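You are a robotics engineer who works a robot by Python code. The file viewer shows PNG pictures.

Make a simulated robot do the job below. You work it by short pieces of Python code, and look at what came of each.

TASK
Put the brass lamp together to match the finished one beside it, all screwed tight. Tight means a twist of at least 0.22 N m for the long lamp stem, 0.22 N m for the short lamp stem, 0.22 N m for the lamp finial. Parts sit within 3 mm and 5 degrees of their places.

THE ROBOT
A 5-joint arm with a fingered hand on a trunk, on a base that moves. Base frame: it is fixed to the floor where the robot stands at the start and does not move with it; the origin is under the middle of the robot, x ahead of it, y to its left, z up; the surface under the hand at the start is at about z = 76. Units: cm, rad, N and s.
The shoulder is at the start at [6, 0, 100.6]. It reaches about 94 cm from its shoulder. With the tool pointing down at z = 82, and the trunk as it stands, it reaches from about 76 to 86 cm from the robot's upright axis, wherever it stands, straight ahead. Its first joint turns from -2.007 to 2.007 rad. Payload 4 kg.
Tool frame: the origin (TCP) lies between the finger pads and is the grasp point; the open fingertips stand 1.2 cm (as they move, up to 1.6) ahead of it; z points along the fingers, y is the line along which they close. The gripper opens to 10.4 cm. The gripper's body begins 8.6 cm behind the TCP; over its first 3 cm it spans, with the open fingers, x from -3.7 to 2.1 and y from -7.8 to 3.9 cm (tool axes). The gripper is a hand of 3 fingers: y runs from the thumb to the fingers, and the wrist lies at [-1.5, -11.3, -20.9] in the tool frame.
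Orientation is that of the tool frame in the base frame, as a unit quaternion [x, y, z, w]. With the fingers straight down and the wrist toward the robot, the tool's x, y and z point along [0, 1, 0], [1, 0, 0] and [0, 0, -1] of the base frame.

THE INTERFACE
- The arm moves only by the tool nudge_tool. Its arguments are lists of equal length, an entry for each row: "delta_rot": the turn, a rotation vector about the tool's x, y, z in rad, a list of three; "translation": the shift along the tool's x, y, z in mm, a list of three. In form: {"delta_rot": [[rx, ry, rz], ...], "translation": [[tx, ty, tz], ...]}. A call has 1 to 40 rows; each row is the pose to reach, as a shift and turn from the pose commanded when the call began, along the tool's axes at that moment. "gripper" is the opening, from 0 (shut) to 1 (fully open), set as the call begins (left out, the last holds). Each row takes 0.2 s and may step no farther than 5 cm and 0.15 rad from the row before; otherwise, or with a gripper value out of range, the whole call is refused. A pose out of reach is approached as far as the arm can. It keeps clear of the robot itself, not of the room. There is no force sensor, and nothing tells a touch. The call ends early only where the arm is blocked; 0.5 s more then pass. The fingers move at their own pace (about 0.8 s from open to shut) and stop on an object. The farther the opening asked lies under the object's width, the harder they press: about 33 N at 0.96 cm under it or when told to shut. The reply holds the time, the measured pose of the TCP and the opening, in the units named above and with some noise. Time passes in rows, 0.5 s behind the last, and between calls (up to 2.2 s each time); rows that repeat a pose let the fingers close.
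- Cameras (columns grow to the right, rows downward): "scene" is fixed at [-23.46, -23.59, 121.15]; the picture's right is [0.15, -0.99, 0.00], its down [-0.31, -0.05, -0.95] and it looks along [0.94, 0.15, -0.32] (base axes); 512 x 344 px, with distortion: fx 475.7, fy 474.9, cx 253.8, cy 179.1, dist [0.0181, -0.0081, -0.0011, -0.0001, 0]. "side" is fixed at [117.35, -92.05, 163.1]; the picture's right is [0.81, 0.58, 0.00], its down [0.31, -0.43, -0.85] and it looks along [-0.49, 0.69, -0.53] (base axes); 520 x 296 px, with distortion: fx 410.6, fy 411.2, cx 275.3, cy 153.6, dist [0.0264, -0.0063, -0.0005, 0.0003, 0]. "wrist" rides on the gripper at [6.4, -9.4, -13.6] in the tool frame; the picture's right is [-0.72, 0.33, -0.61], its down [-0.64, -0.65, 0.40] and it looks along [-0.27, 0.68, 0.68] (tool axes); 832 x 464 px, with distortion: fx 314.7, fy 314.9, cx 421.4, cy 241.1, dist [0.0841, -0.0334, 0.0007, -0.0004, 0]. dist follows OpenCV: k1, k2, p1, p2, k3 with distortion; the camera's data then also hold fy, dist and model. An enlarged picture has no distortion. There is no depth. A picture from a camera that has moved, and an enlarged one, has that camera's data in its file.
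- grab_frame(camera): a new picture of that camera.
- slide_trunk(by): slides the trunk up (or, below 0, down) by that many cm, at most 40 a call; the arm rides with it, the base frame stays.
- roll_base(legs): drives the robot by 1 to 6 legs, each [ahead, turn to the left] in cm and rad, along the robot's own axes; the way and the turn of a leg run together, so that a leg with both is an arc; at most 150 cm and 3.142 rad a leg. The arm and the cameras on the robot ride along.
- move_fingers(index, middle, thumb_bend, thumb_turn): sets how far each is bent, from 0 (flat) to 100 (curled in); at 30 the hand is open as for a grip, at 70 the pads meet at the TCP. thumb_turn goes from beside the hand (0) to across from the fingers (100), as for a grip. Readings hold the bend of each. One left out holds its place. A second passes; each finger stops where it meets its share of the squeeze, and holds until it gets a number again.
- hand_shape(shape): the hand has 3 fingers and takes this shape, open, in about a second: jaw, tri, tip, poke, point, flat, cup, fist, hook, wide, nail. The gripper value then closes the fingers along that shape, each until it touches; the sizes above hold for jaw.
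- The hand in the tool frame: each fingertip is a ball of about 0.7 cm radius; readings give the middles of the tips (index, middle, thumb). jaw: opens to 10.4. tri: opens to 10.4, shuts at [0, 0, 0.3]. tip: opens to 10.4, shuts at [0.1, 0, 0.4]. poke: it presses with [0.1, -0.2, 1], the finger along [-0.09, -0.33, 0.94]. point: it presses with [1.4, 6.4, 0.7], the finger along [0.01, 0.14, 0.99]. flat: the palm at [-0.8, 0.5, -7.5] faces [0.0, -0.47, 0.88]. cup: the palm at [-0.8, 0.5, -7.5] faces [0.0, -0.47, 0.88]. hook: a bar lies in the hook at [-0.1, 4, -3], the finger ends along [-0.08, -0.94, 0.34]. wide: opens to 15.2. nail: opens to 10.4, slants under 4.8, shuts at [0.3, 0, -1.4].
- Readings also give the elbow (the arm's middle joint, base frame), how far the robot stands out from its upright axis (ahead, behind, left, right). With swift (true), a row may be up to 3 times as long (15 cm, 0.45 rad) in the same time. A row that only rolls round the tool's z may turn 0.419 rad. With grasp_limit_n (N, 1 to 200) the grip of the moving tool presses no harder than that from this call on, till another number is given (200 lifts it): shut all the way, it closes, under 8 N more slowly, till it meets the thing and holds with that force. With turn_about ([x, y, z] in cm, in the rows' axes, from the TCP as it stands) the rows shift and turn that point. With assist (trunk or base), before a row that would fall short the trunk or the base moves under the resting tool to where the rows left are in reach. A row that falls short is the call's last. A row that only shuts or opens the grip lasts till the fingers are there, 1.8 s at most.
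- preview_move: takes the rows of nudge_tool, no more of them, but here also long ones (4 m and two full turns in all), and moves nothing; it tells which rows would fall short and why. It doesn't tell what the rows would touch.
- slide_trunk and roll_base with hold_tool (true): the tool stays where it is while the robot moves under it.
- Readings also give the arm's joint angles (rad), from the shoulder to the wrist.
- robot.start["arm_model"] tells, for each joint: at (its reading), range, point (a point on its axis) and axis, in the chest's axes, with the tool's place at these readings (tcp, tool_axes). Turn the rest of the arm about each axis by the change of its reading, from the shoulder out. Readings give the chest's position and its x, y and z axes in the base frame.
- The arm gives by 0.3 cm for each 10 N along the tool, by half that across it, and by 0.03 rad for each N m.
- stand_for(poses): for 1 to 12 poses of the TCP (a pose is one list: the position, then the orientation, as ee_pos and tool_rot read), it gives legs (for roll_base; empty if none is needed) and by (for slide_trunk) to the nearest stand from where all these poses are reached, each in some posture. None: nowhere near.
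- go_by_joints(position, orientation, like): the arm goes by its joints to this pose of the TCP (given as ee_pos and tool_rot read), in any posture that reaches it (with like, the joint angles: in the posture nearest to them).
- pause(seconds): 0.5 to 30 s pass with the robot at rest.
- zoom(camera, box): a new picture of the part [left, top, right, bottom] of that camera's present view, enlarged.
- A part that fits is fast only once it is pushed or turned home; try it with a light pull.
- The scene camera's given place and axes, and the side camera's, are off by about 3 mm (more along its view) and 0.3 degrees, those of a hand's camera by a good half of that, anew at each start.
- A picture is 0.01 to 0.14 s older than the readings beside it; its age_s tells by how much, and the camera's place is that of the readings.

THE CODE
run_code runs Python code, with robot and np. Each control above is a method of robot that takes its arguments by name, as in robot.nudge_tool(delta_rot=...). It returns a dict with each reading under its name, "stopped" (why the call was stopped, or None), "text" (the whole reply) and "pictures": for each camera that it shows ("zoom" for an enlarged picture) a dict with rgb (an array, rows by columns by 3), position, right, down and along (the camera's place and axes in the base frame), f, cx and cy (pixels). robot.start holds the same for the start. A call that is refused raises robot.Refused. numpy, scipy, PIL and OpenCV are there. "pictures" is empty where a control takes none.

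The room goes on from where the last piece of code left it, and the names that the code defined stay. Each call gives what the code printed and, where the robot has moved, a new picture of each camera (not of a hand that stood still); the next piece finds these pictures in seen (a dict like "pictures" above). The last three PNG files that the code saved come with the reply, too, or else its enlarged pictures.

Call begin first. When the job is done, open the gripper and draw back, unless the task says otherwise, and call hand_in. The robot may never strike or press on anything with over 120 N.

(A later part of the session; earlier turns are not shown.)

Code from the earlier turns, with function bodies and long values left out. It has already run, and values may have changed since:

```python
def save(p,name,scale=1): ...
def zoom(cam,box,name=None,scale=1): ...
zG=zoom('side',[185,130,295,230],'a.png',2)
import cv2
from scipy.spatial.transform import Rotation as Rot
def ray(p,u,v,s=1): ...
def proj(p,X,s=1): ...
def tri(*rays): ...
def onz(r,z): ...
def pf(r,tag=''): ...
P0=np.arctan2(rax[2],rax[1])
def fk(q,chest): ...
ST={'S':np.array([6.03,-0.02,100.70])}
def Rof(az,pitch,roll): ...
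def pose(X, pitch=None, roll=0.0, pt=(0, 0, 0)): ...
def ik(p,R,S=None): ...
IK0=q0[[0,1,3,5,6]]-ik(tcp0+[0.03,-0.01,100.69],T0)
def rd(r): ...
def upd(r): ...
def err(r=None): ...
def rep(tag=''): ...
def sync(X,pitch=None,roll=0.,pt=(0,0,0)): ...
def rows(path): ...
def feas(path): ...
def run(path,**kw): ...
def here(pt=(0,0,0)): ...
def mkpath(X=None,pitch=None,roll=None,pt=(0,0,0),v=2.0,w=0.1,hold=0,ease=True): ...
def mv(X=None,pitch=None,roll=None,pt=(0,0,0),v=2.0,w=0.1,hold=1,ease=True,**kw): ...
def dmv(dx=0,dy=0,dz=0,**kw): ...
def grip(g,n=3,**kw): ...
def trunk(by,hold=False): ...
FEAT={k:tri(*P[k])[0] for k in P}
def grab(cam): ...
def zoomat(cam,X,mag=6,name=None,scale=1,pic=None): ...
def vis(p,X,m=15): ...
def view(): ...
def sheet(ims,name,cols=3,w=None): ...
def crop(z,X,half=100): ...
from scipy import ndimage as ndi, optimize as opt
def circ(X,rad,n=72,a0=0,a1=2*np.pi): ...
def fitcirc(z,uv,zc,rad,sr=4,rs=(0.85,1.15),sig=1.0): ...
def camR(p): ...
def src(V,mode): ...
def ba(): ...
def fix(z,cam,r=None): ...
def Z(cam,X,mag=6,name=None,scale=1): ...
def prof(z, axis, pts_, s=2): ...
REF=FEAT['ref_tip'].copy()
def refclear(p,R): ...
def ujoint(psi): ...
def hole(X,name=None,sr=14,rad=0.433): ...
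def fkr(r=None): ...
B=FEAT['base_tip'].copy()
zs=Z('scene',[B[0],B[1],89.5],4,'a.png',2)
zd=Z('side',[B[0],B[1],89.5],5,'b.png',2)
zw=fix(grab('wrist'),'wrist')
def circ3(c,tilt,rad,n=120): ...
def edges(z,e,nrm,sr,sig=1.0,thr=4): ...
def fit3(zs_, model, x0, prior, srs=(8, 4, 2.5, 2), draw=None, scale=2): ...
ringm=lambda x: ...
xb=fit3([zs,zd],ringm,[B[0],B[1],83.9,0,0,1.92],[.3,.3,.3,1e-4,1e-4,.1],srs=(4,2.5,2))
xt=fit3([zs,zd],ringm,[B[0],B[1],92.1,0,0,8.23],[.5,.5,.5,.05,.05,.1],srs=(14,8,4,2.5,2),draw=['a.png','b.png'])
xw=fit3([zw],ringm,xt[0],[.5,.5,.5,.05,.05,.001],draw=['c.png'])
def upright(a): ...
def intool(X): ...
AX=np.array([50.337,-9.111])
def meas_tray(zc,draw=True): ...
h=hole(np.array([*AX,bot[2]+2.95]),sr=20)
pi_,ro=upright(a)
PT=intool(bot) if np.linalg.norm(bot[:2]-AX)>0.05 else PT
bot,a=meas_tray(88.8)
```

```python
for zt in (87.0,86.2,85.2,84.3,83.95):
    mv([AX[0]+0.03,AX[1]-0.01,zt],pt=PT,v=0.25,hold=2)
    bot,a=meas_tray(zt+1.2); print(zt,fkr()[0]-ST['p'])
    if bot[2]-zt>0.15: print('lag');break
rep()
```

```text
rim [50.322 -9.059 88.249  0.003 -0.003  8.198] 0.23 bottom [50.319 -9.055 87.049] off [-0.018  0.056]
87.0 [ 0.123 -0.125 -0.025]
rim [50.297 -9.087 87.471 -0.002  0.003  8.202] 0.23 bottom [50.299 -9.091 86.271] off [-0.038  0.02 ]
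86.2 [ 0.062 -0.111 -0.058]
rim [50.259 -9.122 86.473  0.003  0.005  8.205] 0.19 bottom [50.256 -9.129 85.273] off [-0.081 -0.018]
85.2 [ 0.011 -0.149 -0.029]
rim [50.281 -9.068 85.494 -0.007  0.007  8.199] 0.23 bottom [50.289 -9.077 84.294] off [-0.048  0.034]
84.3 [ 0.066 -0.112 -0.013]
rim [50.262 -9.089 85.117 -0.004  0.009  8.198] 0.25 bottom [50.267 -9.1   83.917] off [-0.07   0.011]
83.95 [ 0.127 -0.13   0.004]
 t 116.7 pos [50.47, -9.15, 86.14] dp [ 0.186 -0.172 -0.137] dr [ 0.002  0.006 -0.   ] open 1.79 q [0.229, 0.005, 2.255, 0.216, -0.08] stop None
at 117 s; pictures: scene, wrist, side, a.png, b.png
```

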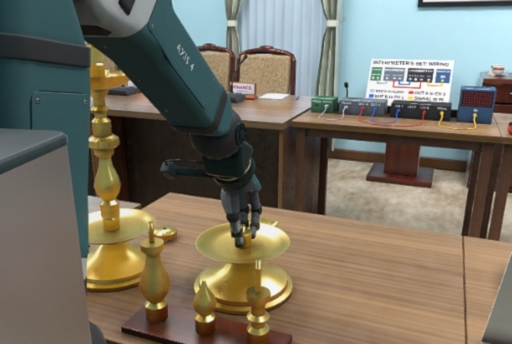

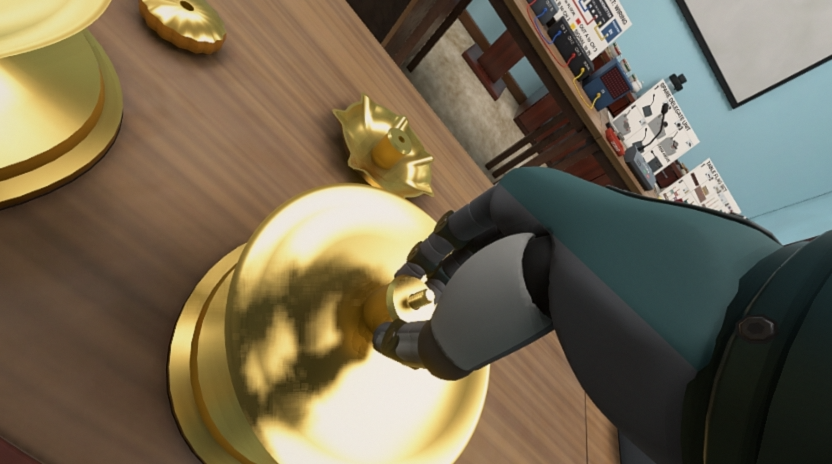

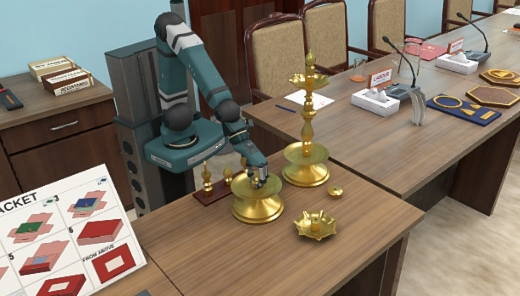

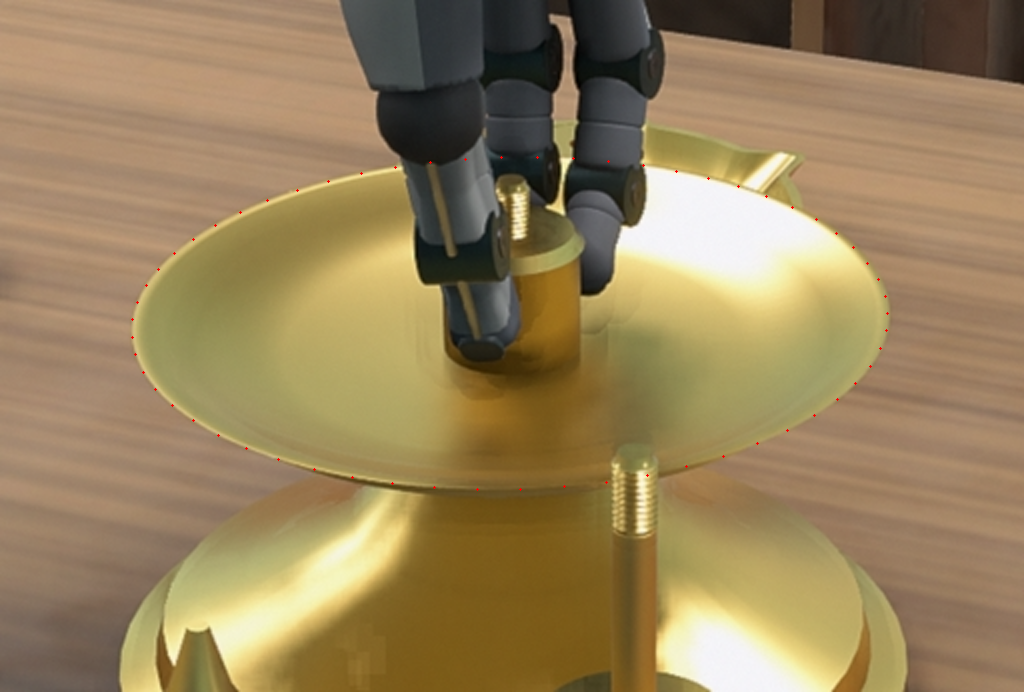

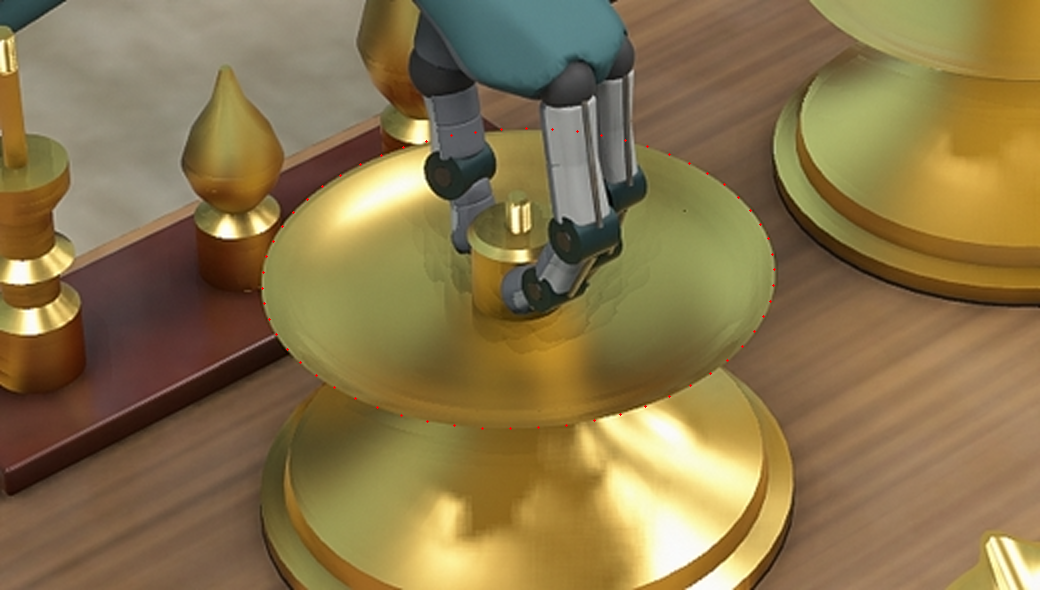

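```python
grip(0.55,4); dmv(dz=6,v=1.0); rep()
bot,a=meas_tray(85.1)
mv([62,-8,93],roll=0,pitch=P0)
r=upd(robot.move_fingers(index=75,middle=0,thumb_bend=35)); r=upd(robot.move_fingers(index=75,middle=0,thumb_bend=35)); pf(r)
FT=np.array(r['fingertips'][1])
RG=FEAT['ring_hole'].copy()
for X in ([70,0,86],[RG[0],RG[1],80.5],[74,2,79]):
    p,R=pose(X,np.pi/2,-np.pi/2,FT); print(refclear(p,R),ik(p,R)+IK0)
```

```text
t 120.6 pos [50.46, -9.21, 92.22] dp [ 0.176 -0.232 -0.057] dr [ 0.     0.005 -0.   ] open 5.91 q [0.229, -0.084, 2.161, 0.4, -0.079] stop None
rim [50.287 -9.092 85.082  0.003 -0.004  8.199] 0.22 bottom [50.284 -9.087 83.882] off [-0.053  0.024]
 [75.0, 2.0, 36.0, 100.0] [[0.5, -0.42, -0.4], [-1.04, 10.42, -1.67], [-0.21, -5.25, 0.33]] d [-0.572  4.937 -2.896] h [-0.095  9.327 -4.392] 3.51
arm plane 20.6 wrist 27.8 (z 114) cam 25.8 (z 109) [ 0.09   0.888  0.699  1.555 -1.571]
arm plane 11.8 wrist 18.9 (z 109) cam 16.1 (z 103) [-0.097  0.844  0.932  1.365 -1.571]
Traceback (most recent call last):
  File "code25", line 9, in <module>
    p,R=pose(X,np.pi/2,-np.pi/2,FT); print(refclear(p,R),ik(p,R)+IK0)
                                                         ~~~~~~~^~~~
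TypeError: unsupported operand type(s) for +: 'NoneType' and 'float'
at 125 s; pictures: scene, wrist, side, a.png, b.png
```

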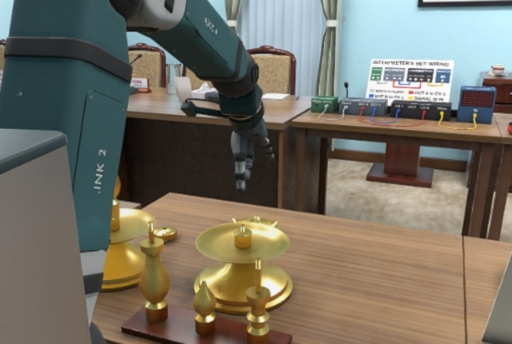

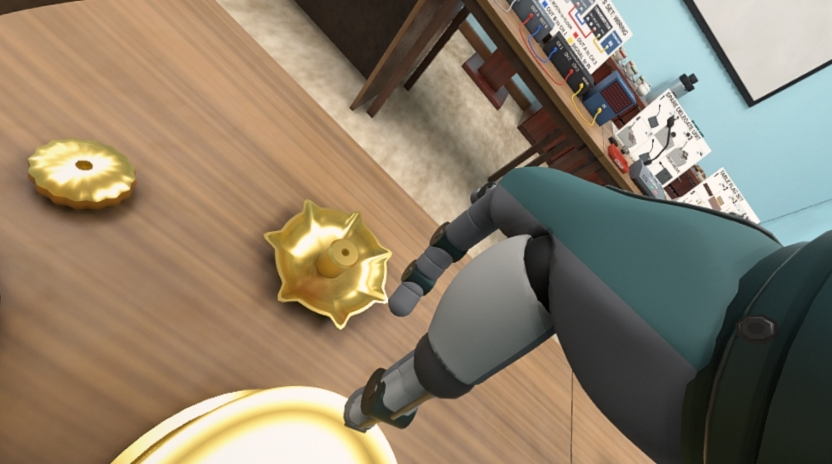

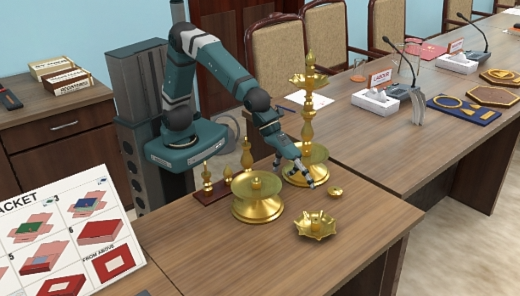

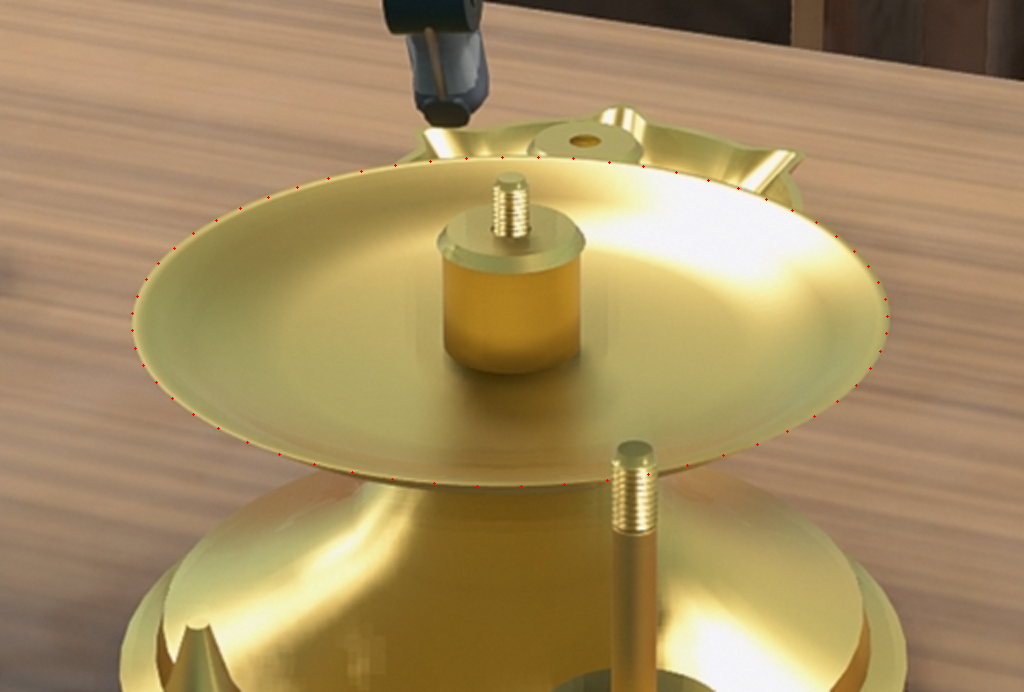

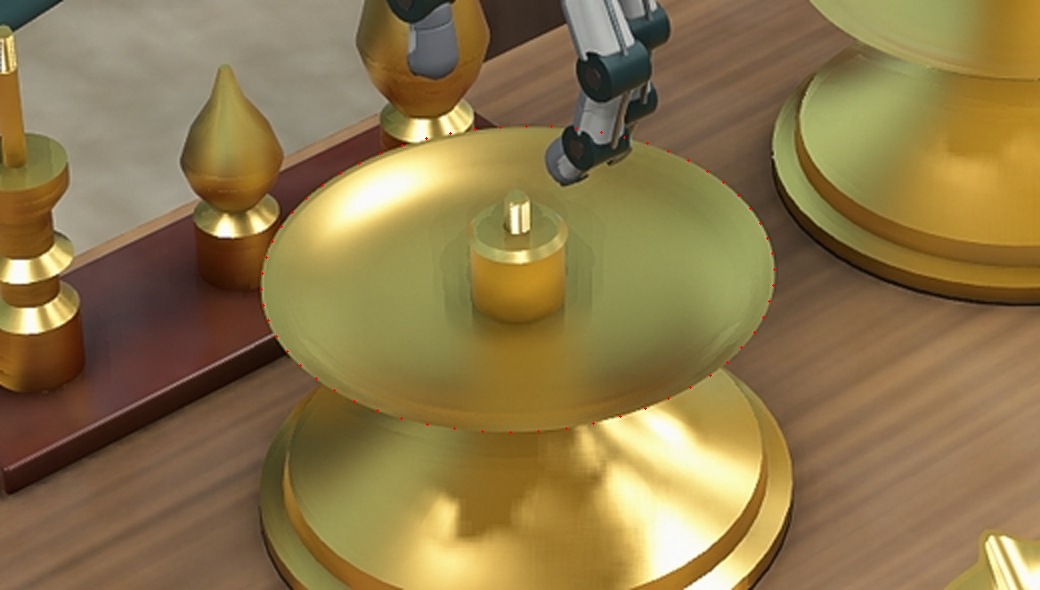

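```python
for X in ([68,0,86],[RG[0],RG[1],80.5],[73,4.5,79]):
    p,R=pose(X,1.33,-np.pi/2,FT); print(refclear(p,R),ik(p,R)+IK0)
mv([69,-2,90],1.33,-np.pi/2,pt=FT,v=1.5,w=0.1); rep()
mv([69,3,81],pt=FT,v=1.5); mv([RG[0],RG[1],80.3],pt=FT,v=0.8); rep(); print(ST['r']['fingertips'])
Z('side',RG+[0,0,2],6,'a.png',2); Z('scene',RG+[0,0,2],6,'b.png',2); print(hole(RG,'c.png')[:3])
```

```text
arm plane 20.8 wrist 23.0 (z 114) cam 24.1 (z 106) [ 0.093  0.528  1.33   1.043 -1.571]
arm plane 11.8 wrist 14.2 (z 108) cam 15.0 (z 101) [-0.097  0.605  1.363  0.932 -1.571]
arm plane 17.3 wrist 22.1 (z 107) cam 21.5 (z 99) [ 0.019  0.751  1.16   0.99  -1.571]
 t 132.1 pos [65.82, -11.0, 94.49] dp [ 0.139 -0.013 -0.056] dr [-0.001 -0.001  0.001] open 3.51 q [0.126, 0.55, 1.185, 1.166, -1.573] stop None
 t 138.3 pos [66.92, 2.25, 84.83] dp [ 0.187 -0.086 -0.016] dr [ 0.001  0.003 -0.004] open 3.51 q [-0.094, 0.613, 1.356, 0.934, -1.571] stop None
[[0.5, -0.42, -0.4], [-1.12, 10.58, -1.96], [-0.21, -5.25, 0.33]]
(array([68.02 , 11.773, 78.122]), np.float64(0.43663318048265565), np.float64(8.88080721041749))
at 138 s; pictures: scene, wrist, side, a.png, b.png, c.png
```

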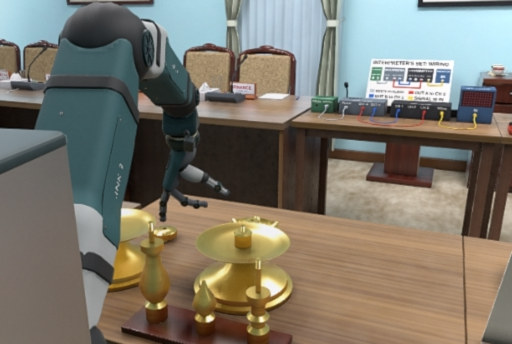

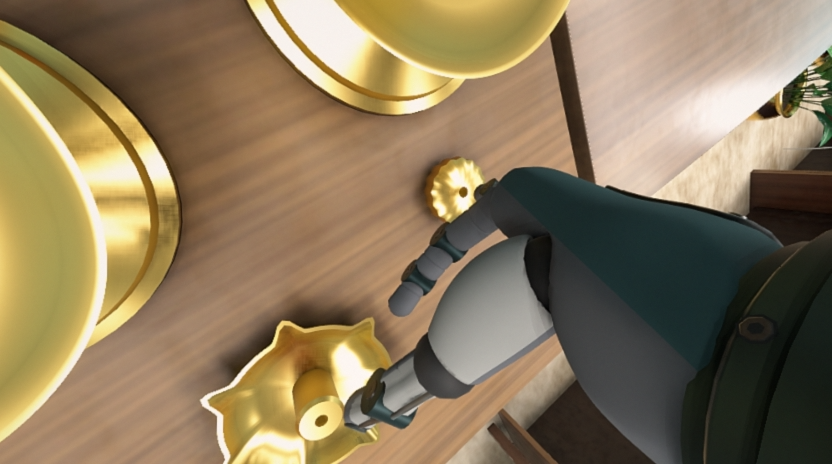

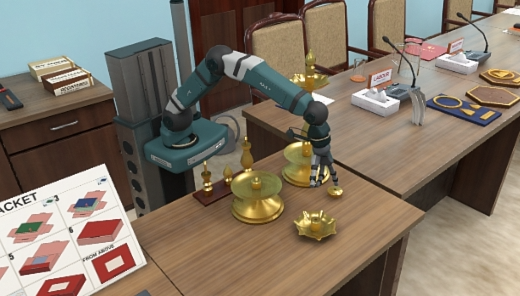

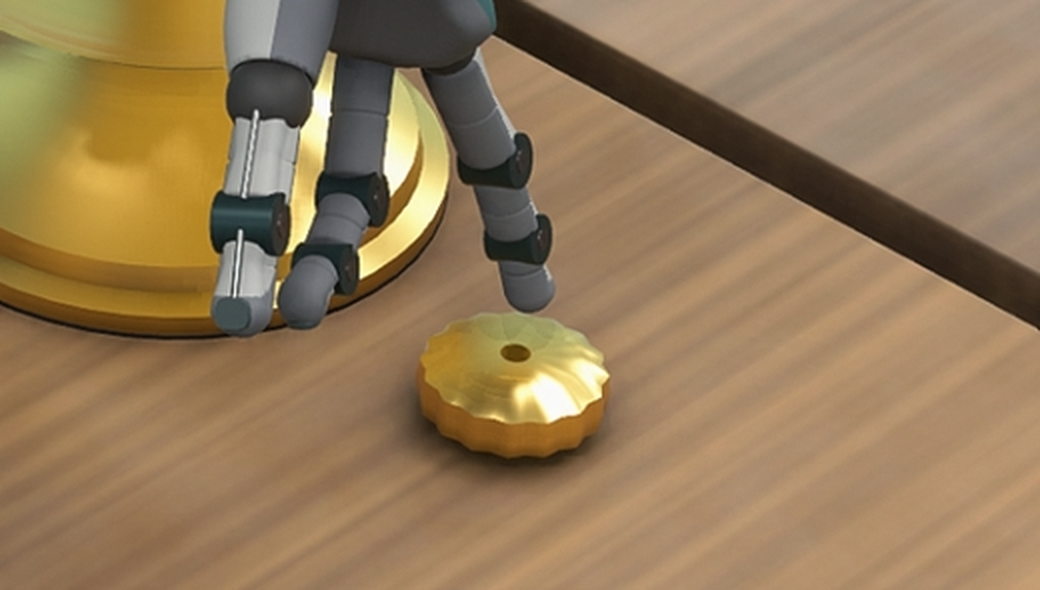

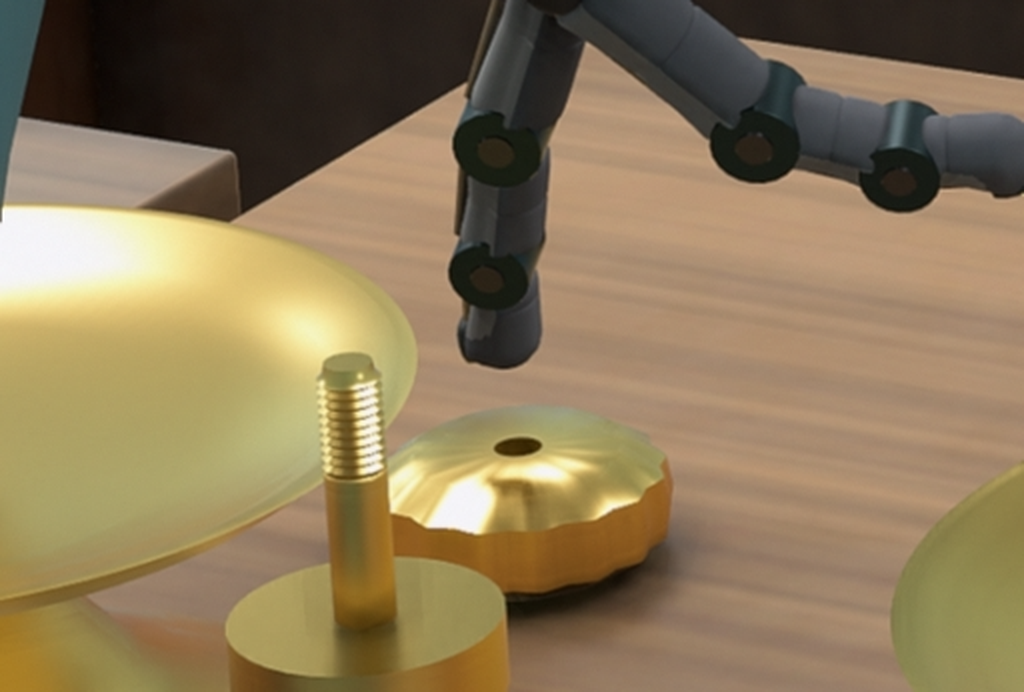

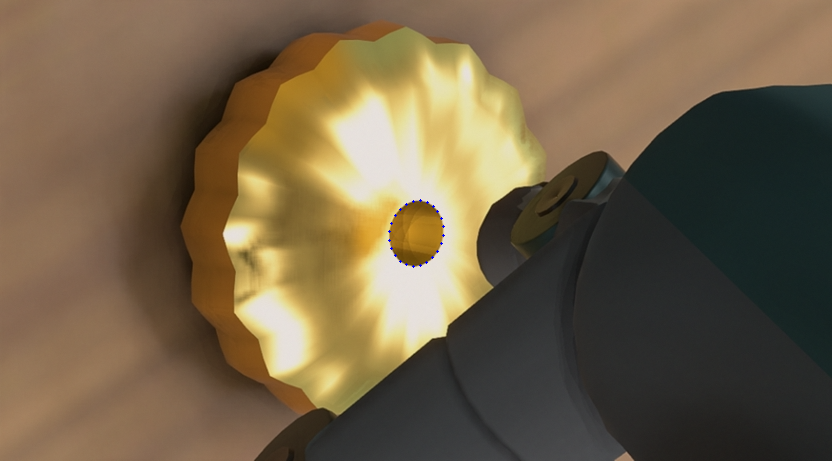

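```python
mv([RG[0]-0.1,RG[1]-0.2,78.5],pt=FT,v=0.3); rep(); print(ST['r']['fingertips'])
Z('scene',RG,6,'a.png',2)
mv([RG[0]+1.0,RG[1]-1.9,78.5],pt=FT,v=0.3); rep(); print(ST['r']['fingertips'])
Z('scene',RG,6,'b.png',2); Z('side',RG,6,'c.png',2);
```

```text
t 141.0 pos [66.62, 2.37, 83.25] dp [0.016 0.23  0.204] dr [ 0.001 -0.003 -0.006] open 3.51 q [-0.096, 0.62, 1.395, 0.883, -1.564] stop None
[[0.5, -0.42, -0.4], [-1.03, 10.44, -1.72], [-0.21, -5.25, 0.33]]
 t 143.9 pos [67.51, 1.14, 83.37] dp [0.073 0.66  0.324] dr [ 0.002 -0.008  0.001] open 3.51 q [-0.075, 0.644, 1.353, 0.899, -1.562] stop None
[[0.5, -0.42, -0.4], [-1.1, 10.28, -1.57], [-0.21, -5.25, 0.33]]
at 144 s; pictures: scene, wrist, side, a.png, b.png, c.png
```

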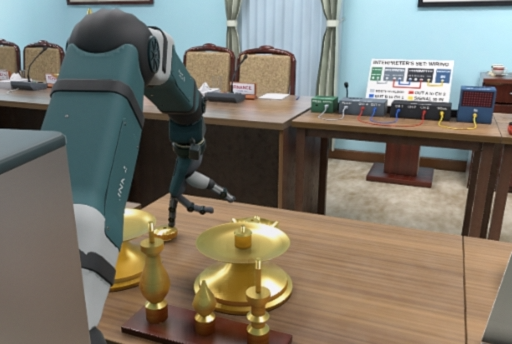

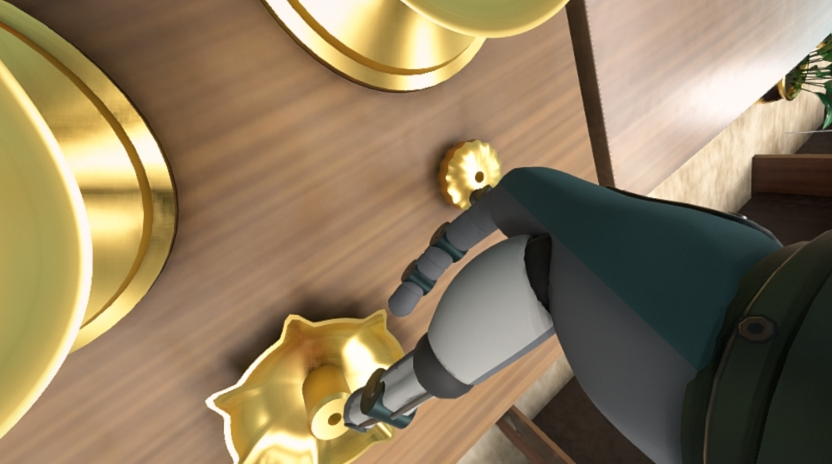

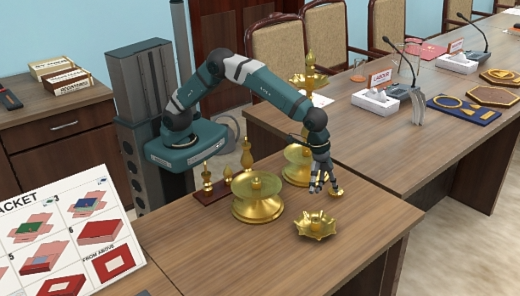

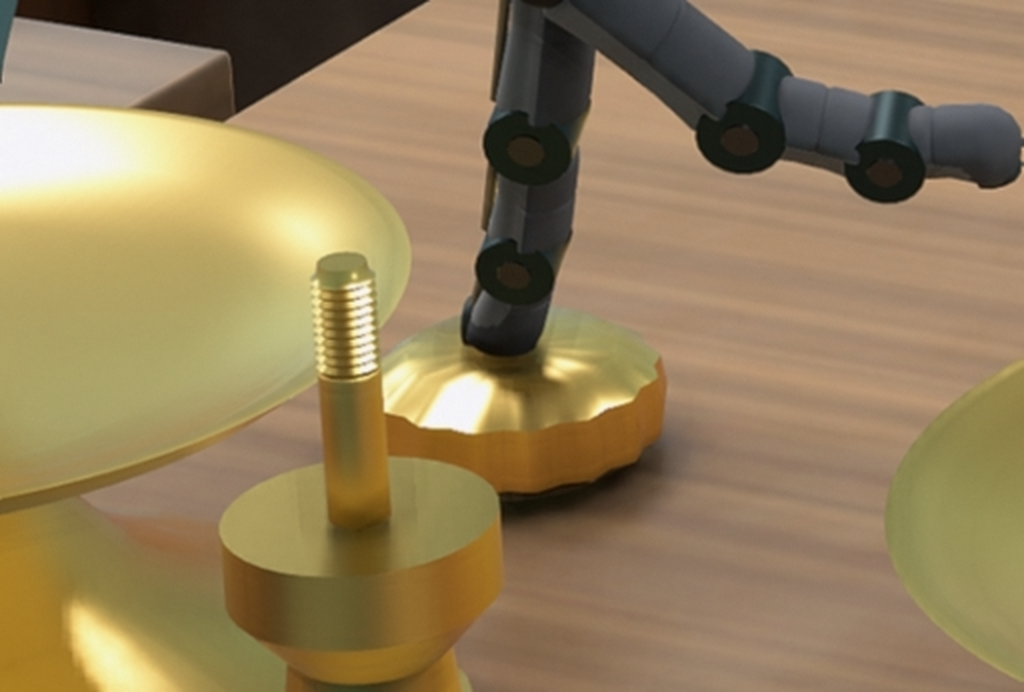

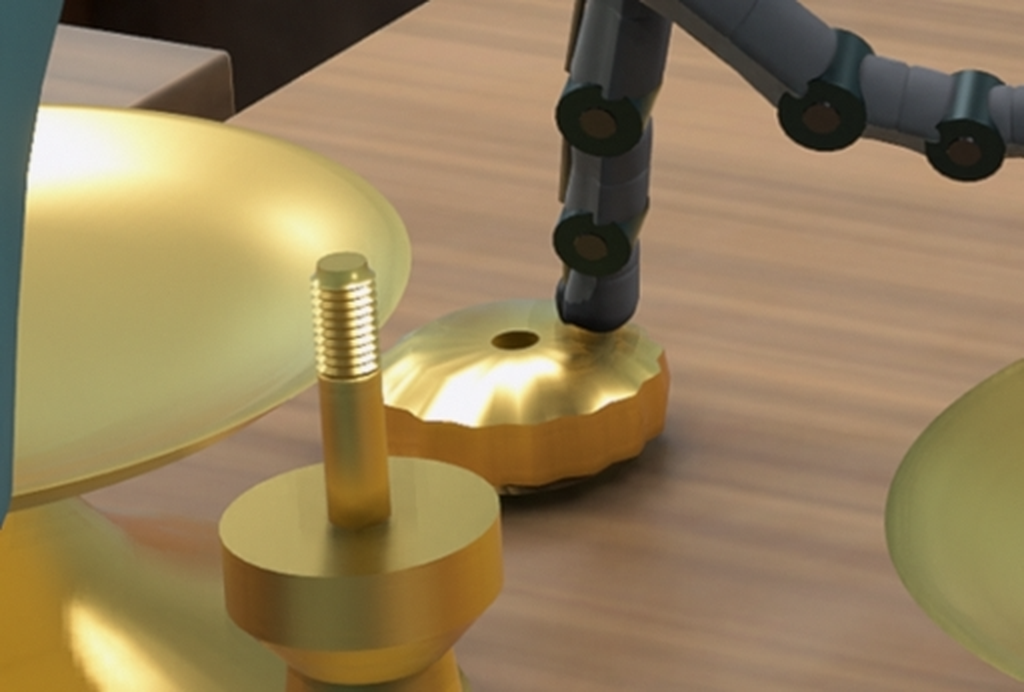

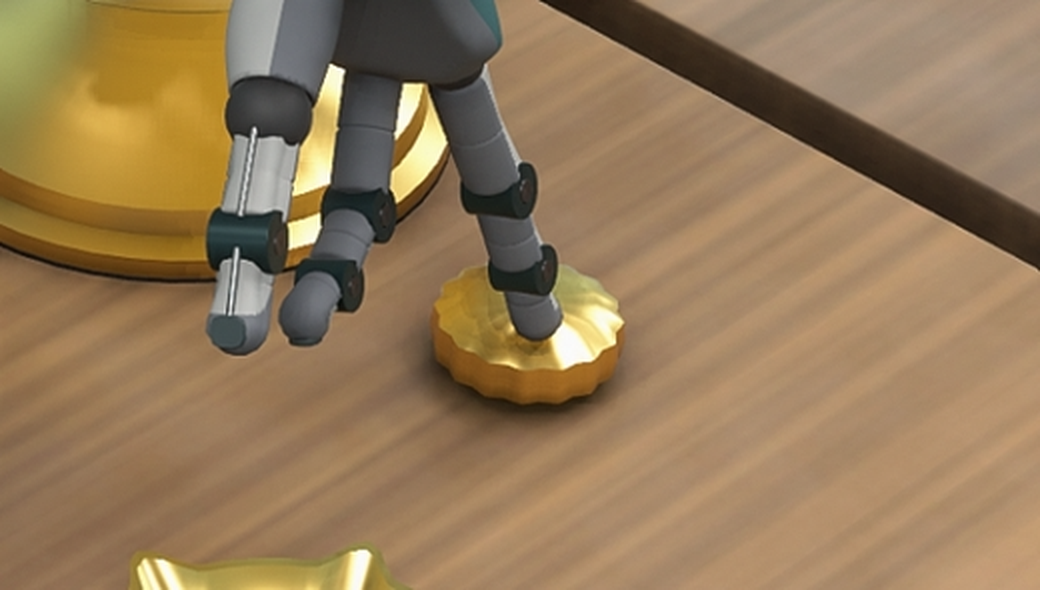

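```python
dmv(dz=1.5,v=0.4); rep()
h=hole(RG,sr=40); print(h[:3]); RG=h[0]
zg=fix(zG,'side'); print('table edge',[onz(ray(zg,u,v,2),75.95) for u,v in [(0,478),(600,195),(760,118)]])
mv([69,5,80.5],pt=FT,v=1)
trunk(-10,hold=True); rep(); print(ST['r']['elbow'],ST['r']['stands out'])
dirn=np.array([0.85,-0.527,0]); st=RG-dirn*4.2; st[2]=77.1
p,R=pose(st,1.33,-np.pi/2,FT); print(st,refclear(p,R),ik(p,R)+IK0)
zoom('side',[150,50,400,240],'a.png',2);
```

```text
t 145.4 pos [67.55, 0.42, 84.55] dp [ 0.113 -0.06   0.004] dr [-0.  0.  0.] open 3.51 q [-0.063, 0.634, 1.333, 0.934, -1.576] stop None
(array([68.279, 11.715, 78.122]), np.float64(0.4355228366587634), np.float64(8.765606911620011))
table edge [array([ 23.479, -30.729,  75.95 ]), array([32.971, 11.083, 75.95 ]), array([35.99 , 25.055, 75.95 ])]
 t 149.5 pos [66.84, -4.45, 85.11] dp [ 0.142 -0.151  0.064] dr [-0.001 -0.002  0.   ] open 3.51 q [0.016, 0.553, 1.155, 1.19, -1.574] stop None
[26.87, -0.24, 109.6] [69.9, 28.6, 32.6, 32.6]
[64.709 13.929 77.1  ] arm plane 9.8 wrist 10.9 (z 105) cam 13.2 (z 97) [-0.137  0.467  1.386  1.047 -1.571]
at 149 s; pictures: scene, wrist, side, a.png
```

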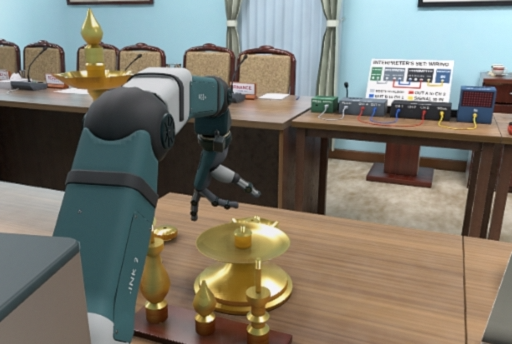

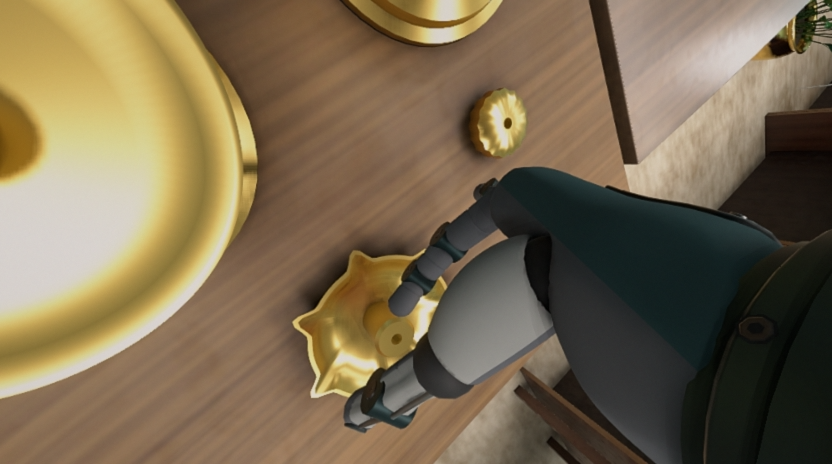

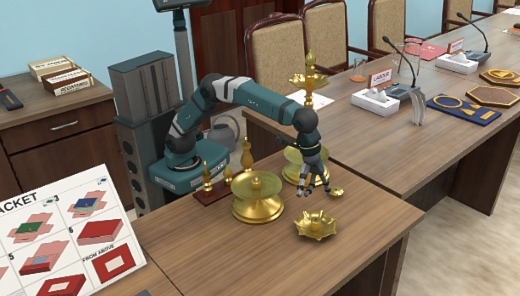

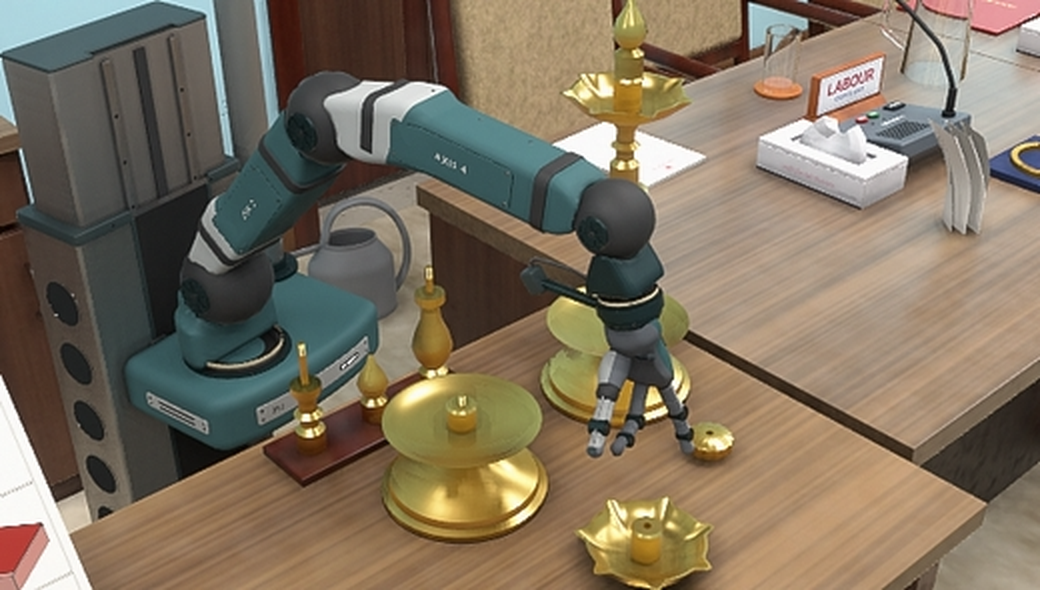

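```python
mv([69,2,84],pt=FT,v=1)
for i in range(2): r=upd(robot.move_fingers(index=0,middle=70,thumb_bend=35))
pf(r); FT=np.array(r['fingertips'][0])
KN=[np.array([2.4,4.0,-7.0]),np.array([2.4,6.5,-5.0]),np.array([2.1,-3.9,-8.6]),np.array([2.4,0,-9.])]
dirn=np.array([0.85,-0.527,0]); st=RG-dirn*4.1; st[2]=77.0
for pi_ in (1.4,1.5):
  for X in (st,st+dirn*4,st+dirn*8):
    p,R=pose(X,pi_,-np.pi/2,FT); q=ik(p,R); print(pi_,X,refclear(p,R),None if q is None else q+IK0,[(round(np.linalg.norm((p+R@k)[:2]-REF[:2]),1),round((p+R@k)[2],1)) for k in KN])
```

```text
[12.0, 59.0, 36.0, 99.0] [[1.17, 8.42, -1.3], [-1.19, 1.91, 0.76], [-0.21, -5.25, 0.33]] d [ 4.029  1.756 -2.896] h [ 7.507  1.068 -4.392] 12.35
1.4 [64.794 13.876 77.   ] arm plane 8.4 wrist 12.3 (z 105) cam 11.6 (z 98) [-0.166  0.619  1.152  1.199 -1.571] [(np.float64(9.7), np.float64(83.9)), (np.float64(9.8), np.float64(80.8)), (np.float64(12.6), np.float64(89.9)), (np.float64(10.2), np.float64(87.8))]
1.4 [68.194 11.768 77.   ] arm plane 10.5 wrist 16.1 (z 105) cam 14.3 (z 98) [-0.124  0.733  0.962  1.276 -1.571] [(np.float64(13.5), np.float64(83.9)), (np.float64(13.7), np.float64(80.8)), (np.float64(16.3), np.float64(89.9)), (np.float64(14.1), np.float64(87.8))]
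1.4 [71.594  9.66  77.   ] arm plane 12.3 wrist 19.9 (z 105) cam 17.4 (z 98) [-0.086  0.886  0.692  1.393 -1.571] [(np.float64(17.5), np.float64(83.9)), (np.float64(17.6), np.float64(80.8)), (np.float64(20.0), np.float64(89.9)), (np.float64(17.9), np.float64(87.8))]
1.5 [64.794 13.876 77.   ] arm plane 8.4 wrist 14.4 (z 105) cam 12.0 (z 99) [-0.166  0.727  0.97   1.374 -1.571] [(np.float64(10.3), np.float64(84.1)), (np.float64(10.2), np.float64(81.0)), (np.float64(13.4), np.float64(90.1)), (np.float64(11.1), np.float64(88.1))]
1.5 [68.194 11.768 77.   ] arm plane 10.5 wrist 18.3 (z 105) cam 15.2 (z 99) [-0.124  0.871  0.716  1.483 -1.571] [(np.float64(14.2), np.float64(84.1)), (np.float64(14.0), np.float64(81.0)), (np.float64(17.2), np.float64(90.1)), (np.float64(15.0), np.float64(88.1))]
1.5 [71.594  9.66  77.   ] arm plane 12.3 wrist 22.2 (z 105) cam 18.5 (z 99) None [(np.float64(18.1), np.float64(84.1)), (np.float64(17.9), np.float64(81.0)), (np.float64(21.0), np.float64(90.1)), (np.float64(18.8), np.float64(88.1))]
at 154 s; pictures: scene, wrist, side
```

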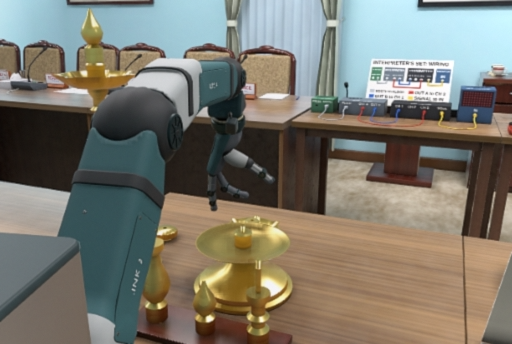

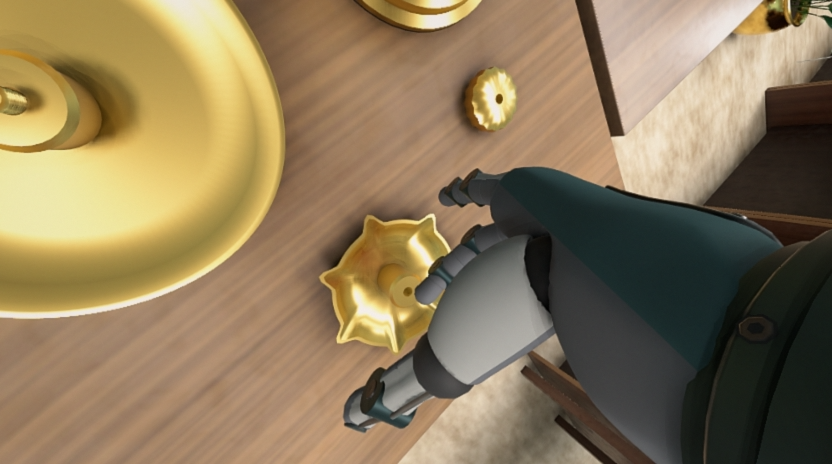

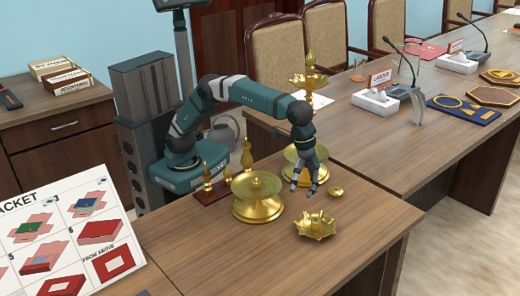

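```python
for i in range(2): r=upd(robot.move_fingers(index=12,middle=82,thumb_bend=30))
pf(r); FT=np.array(r['fingertips'][0])
dirn=np.array([0.94,-0.34,0]); st=RG-dirn*4.0; st[2]=77.05
mv([65,5,80],1.47,pt=FT,v=1.2); mv([64.1,8.5,77.05],pt=FT,v=0.8); rep()
mv([64.1,11.5,77.05],pt=FT,v=0.6); rep(); print(refclear(ST['p'],ST['R']))
zoom('side',[230,60,400,220],'a.png',2); zoom('scene',[40,40,260,290],'b.png',2); Z('side',RG+[-2,0,3],6,'c.png',2);
```

```text
[11.0, 82.0, 30.0, 99.0] [[0.95, 8.3, -1.03], [-1.04, -1.22, -2.16], [-0.4, -5.92, 0.24]] d [ 4.172 -2.459 -3.371] h [ 7.249  0.326 -4.872] 12.82
 t 160.1 pos [65.42, 1.08, 81.24] dp [ 0.201 -0.239 -0.057] dr [-0.     0.    -0.004] open 12.82 q [-0.079, 0.625, 1.138, 1.279, -1.571] stop None
 t 162.1 pos [65.74, 4.12, 81.22] dp [ 0.158 -0.265 -0.077] dr [-0.     0.002  0.002] open 12.82 q [-0.129, 0.642, 1.108, 1.292, -1.573] stop None
arm plane 10.0 wrist 14.0 (z 105) cam 13.3 (z 98)
at 162 s; pictures: scene, wrist, side, a.png, b.png, c.png
```

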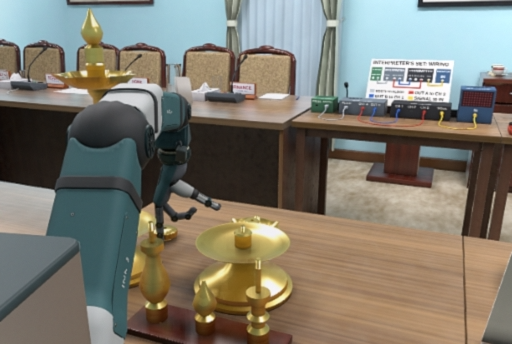

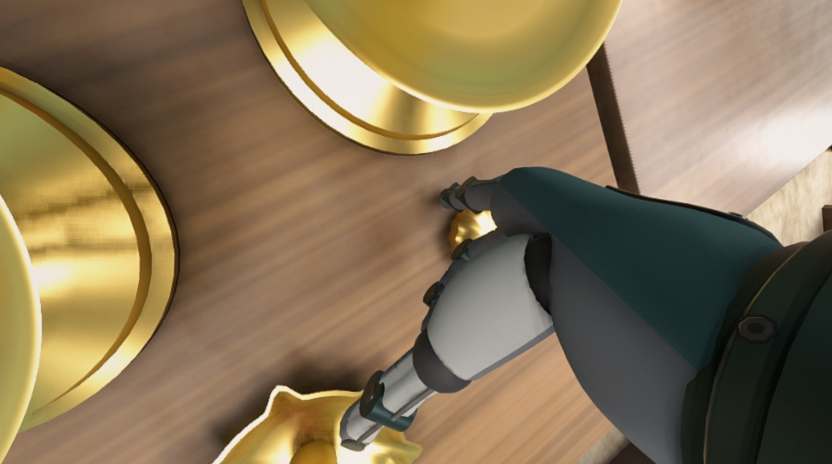

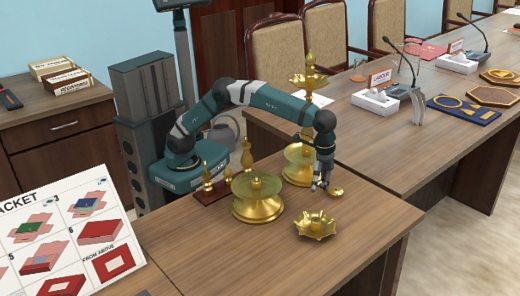

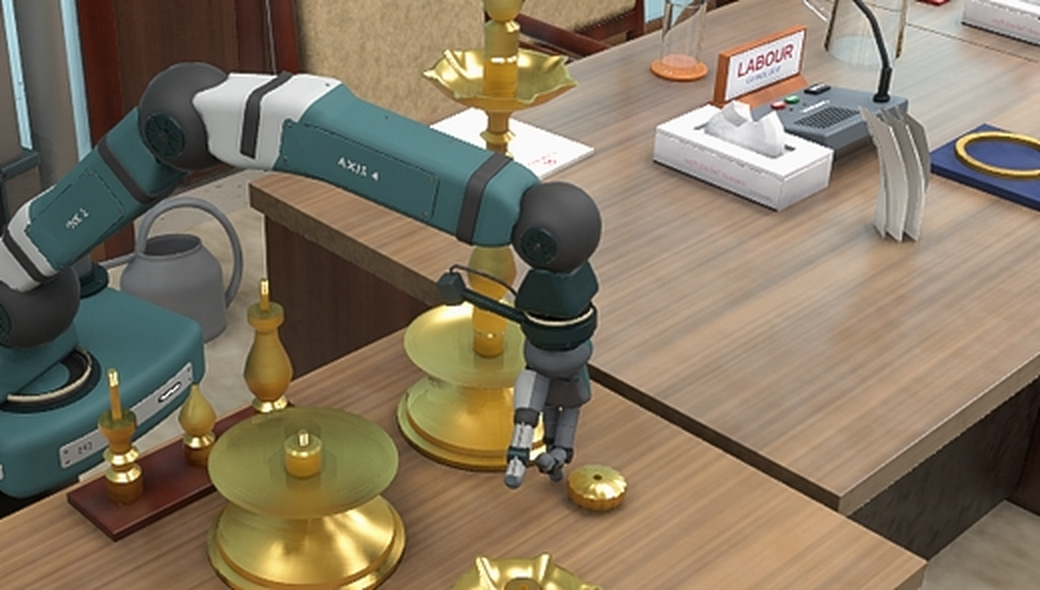

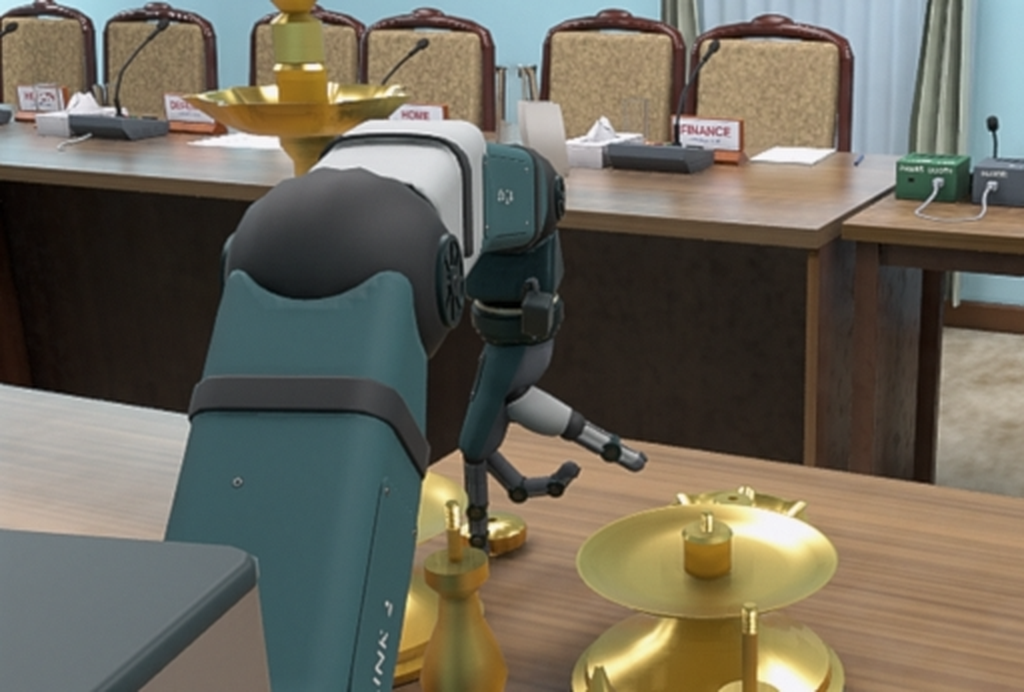

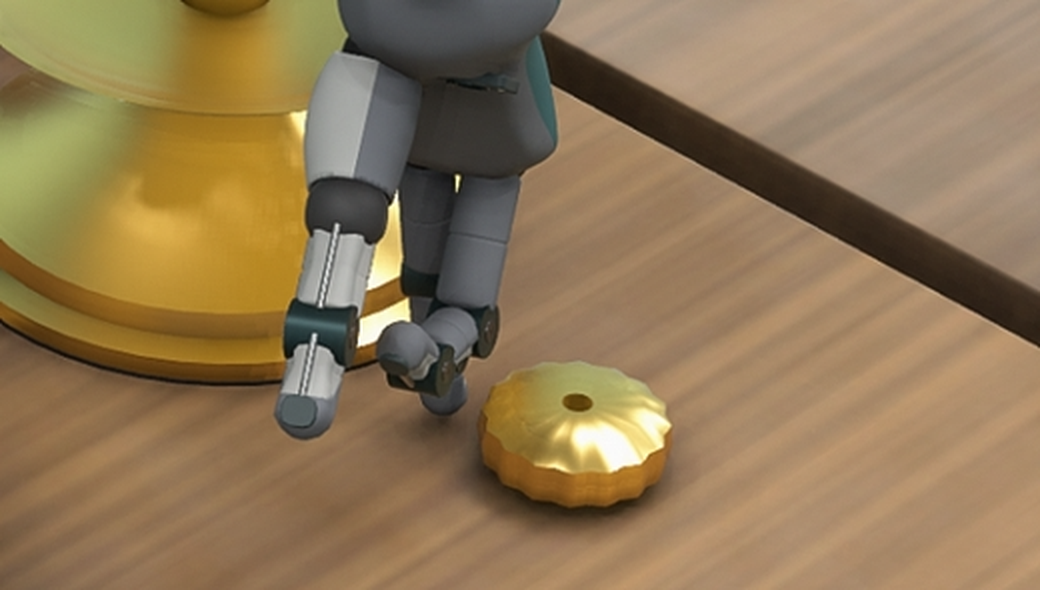

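```python
def holeF(cam,X,sr=25,name=None):
    z=Z(cam,X,6); im=cv2.GaussianBlur(z['rgb'].astype(np.float32).sum(2),(0,0),2.5)-cv2.GaussianBlur(z['rgb'].astype(np.float32).sum(2),(0,0),9)
    u,v=np.round(proj(z,X)[0]).astype(int); w=im[v-sr:v+sr,u-sr:u+sr]; j,i=np.unravel_index(w.argmin(),w.shape)
    uv,rr,s=fitcirc(z,(u-sr+i,v-sr+j),X[2],0.433,sr=2,rs=(0.95,1.05))
    if name: save(z,name,2)
    return onz(ray(z,*uv),X[2])
RG=holeF('side',RG,12); print(RG)
mv([64.3,13.1,77.05],pt=FT,v=0.4)
tip=RG-dirn*3.45; tip[2]=77.05
mv(tip+dirn*2.0,1.43,pt=FT,v=0.4); RG=holeF('side',RG+dirn*2,20,'a.png'); rep(); print(RG,RG-here(FT))
```

```text
[68.283 11.835 78.122]
 t 166.3 pos [68.51, 5.0, 81.32] dp [ 0.226 -0.2    0.006] dr [-0.     0.001  0.004] open 12.97 q [-0.138, 0.717, 0.986, 1.3, -1.576] stop None
[69.943 11.129 78.122] [ 3.023 -1.199  1.072]
at 166 s; pictures: scene, wrist, side, a.png
```

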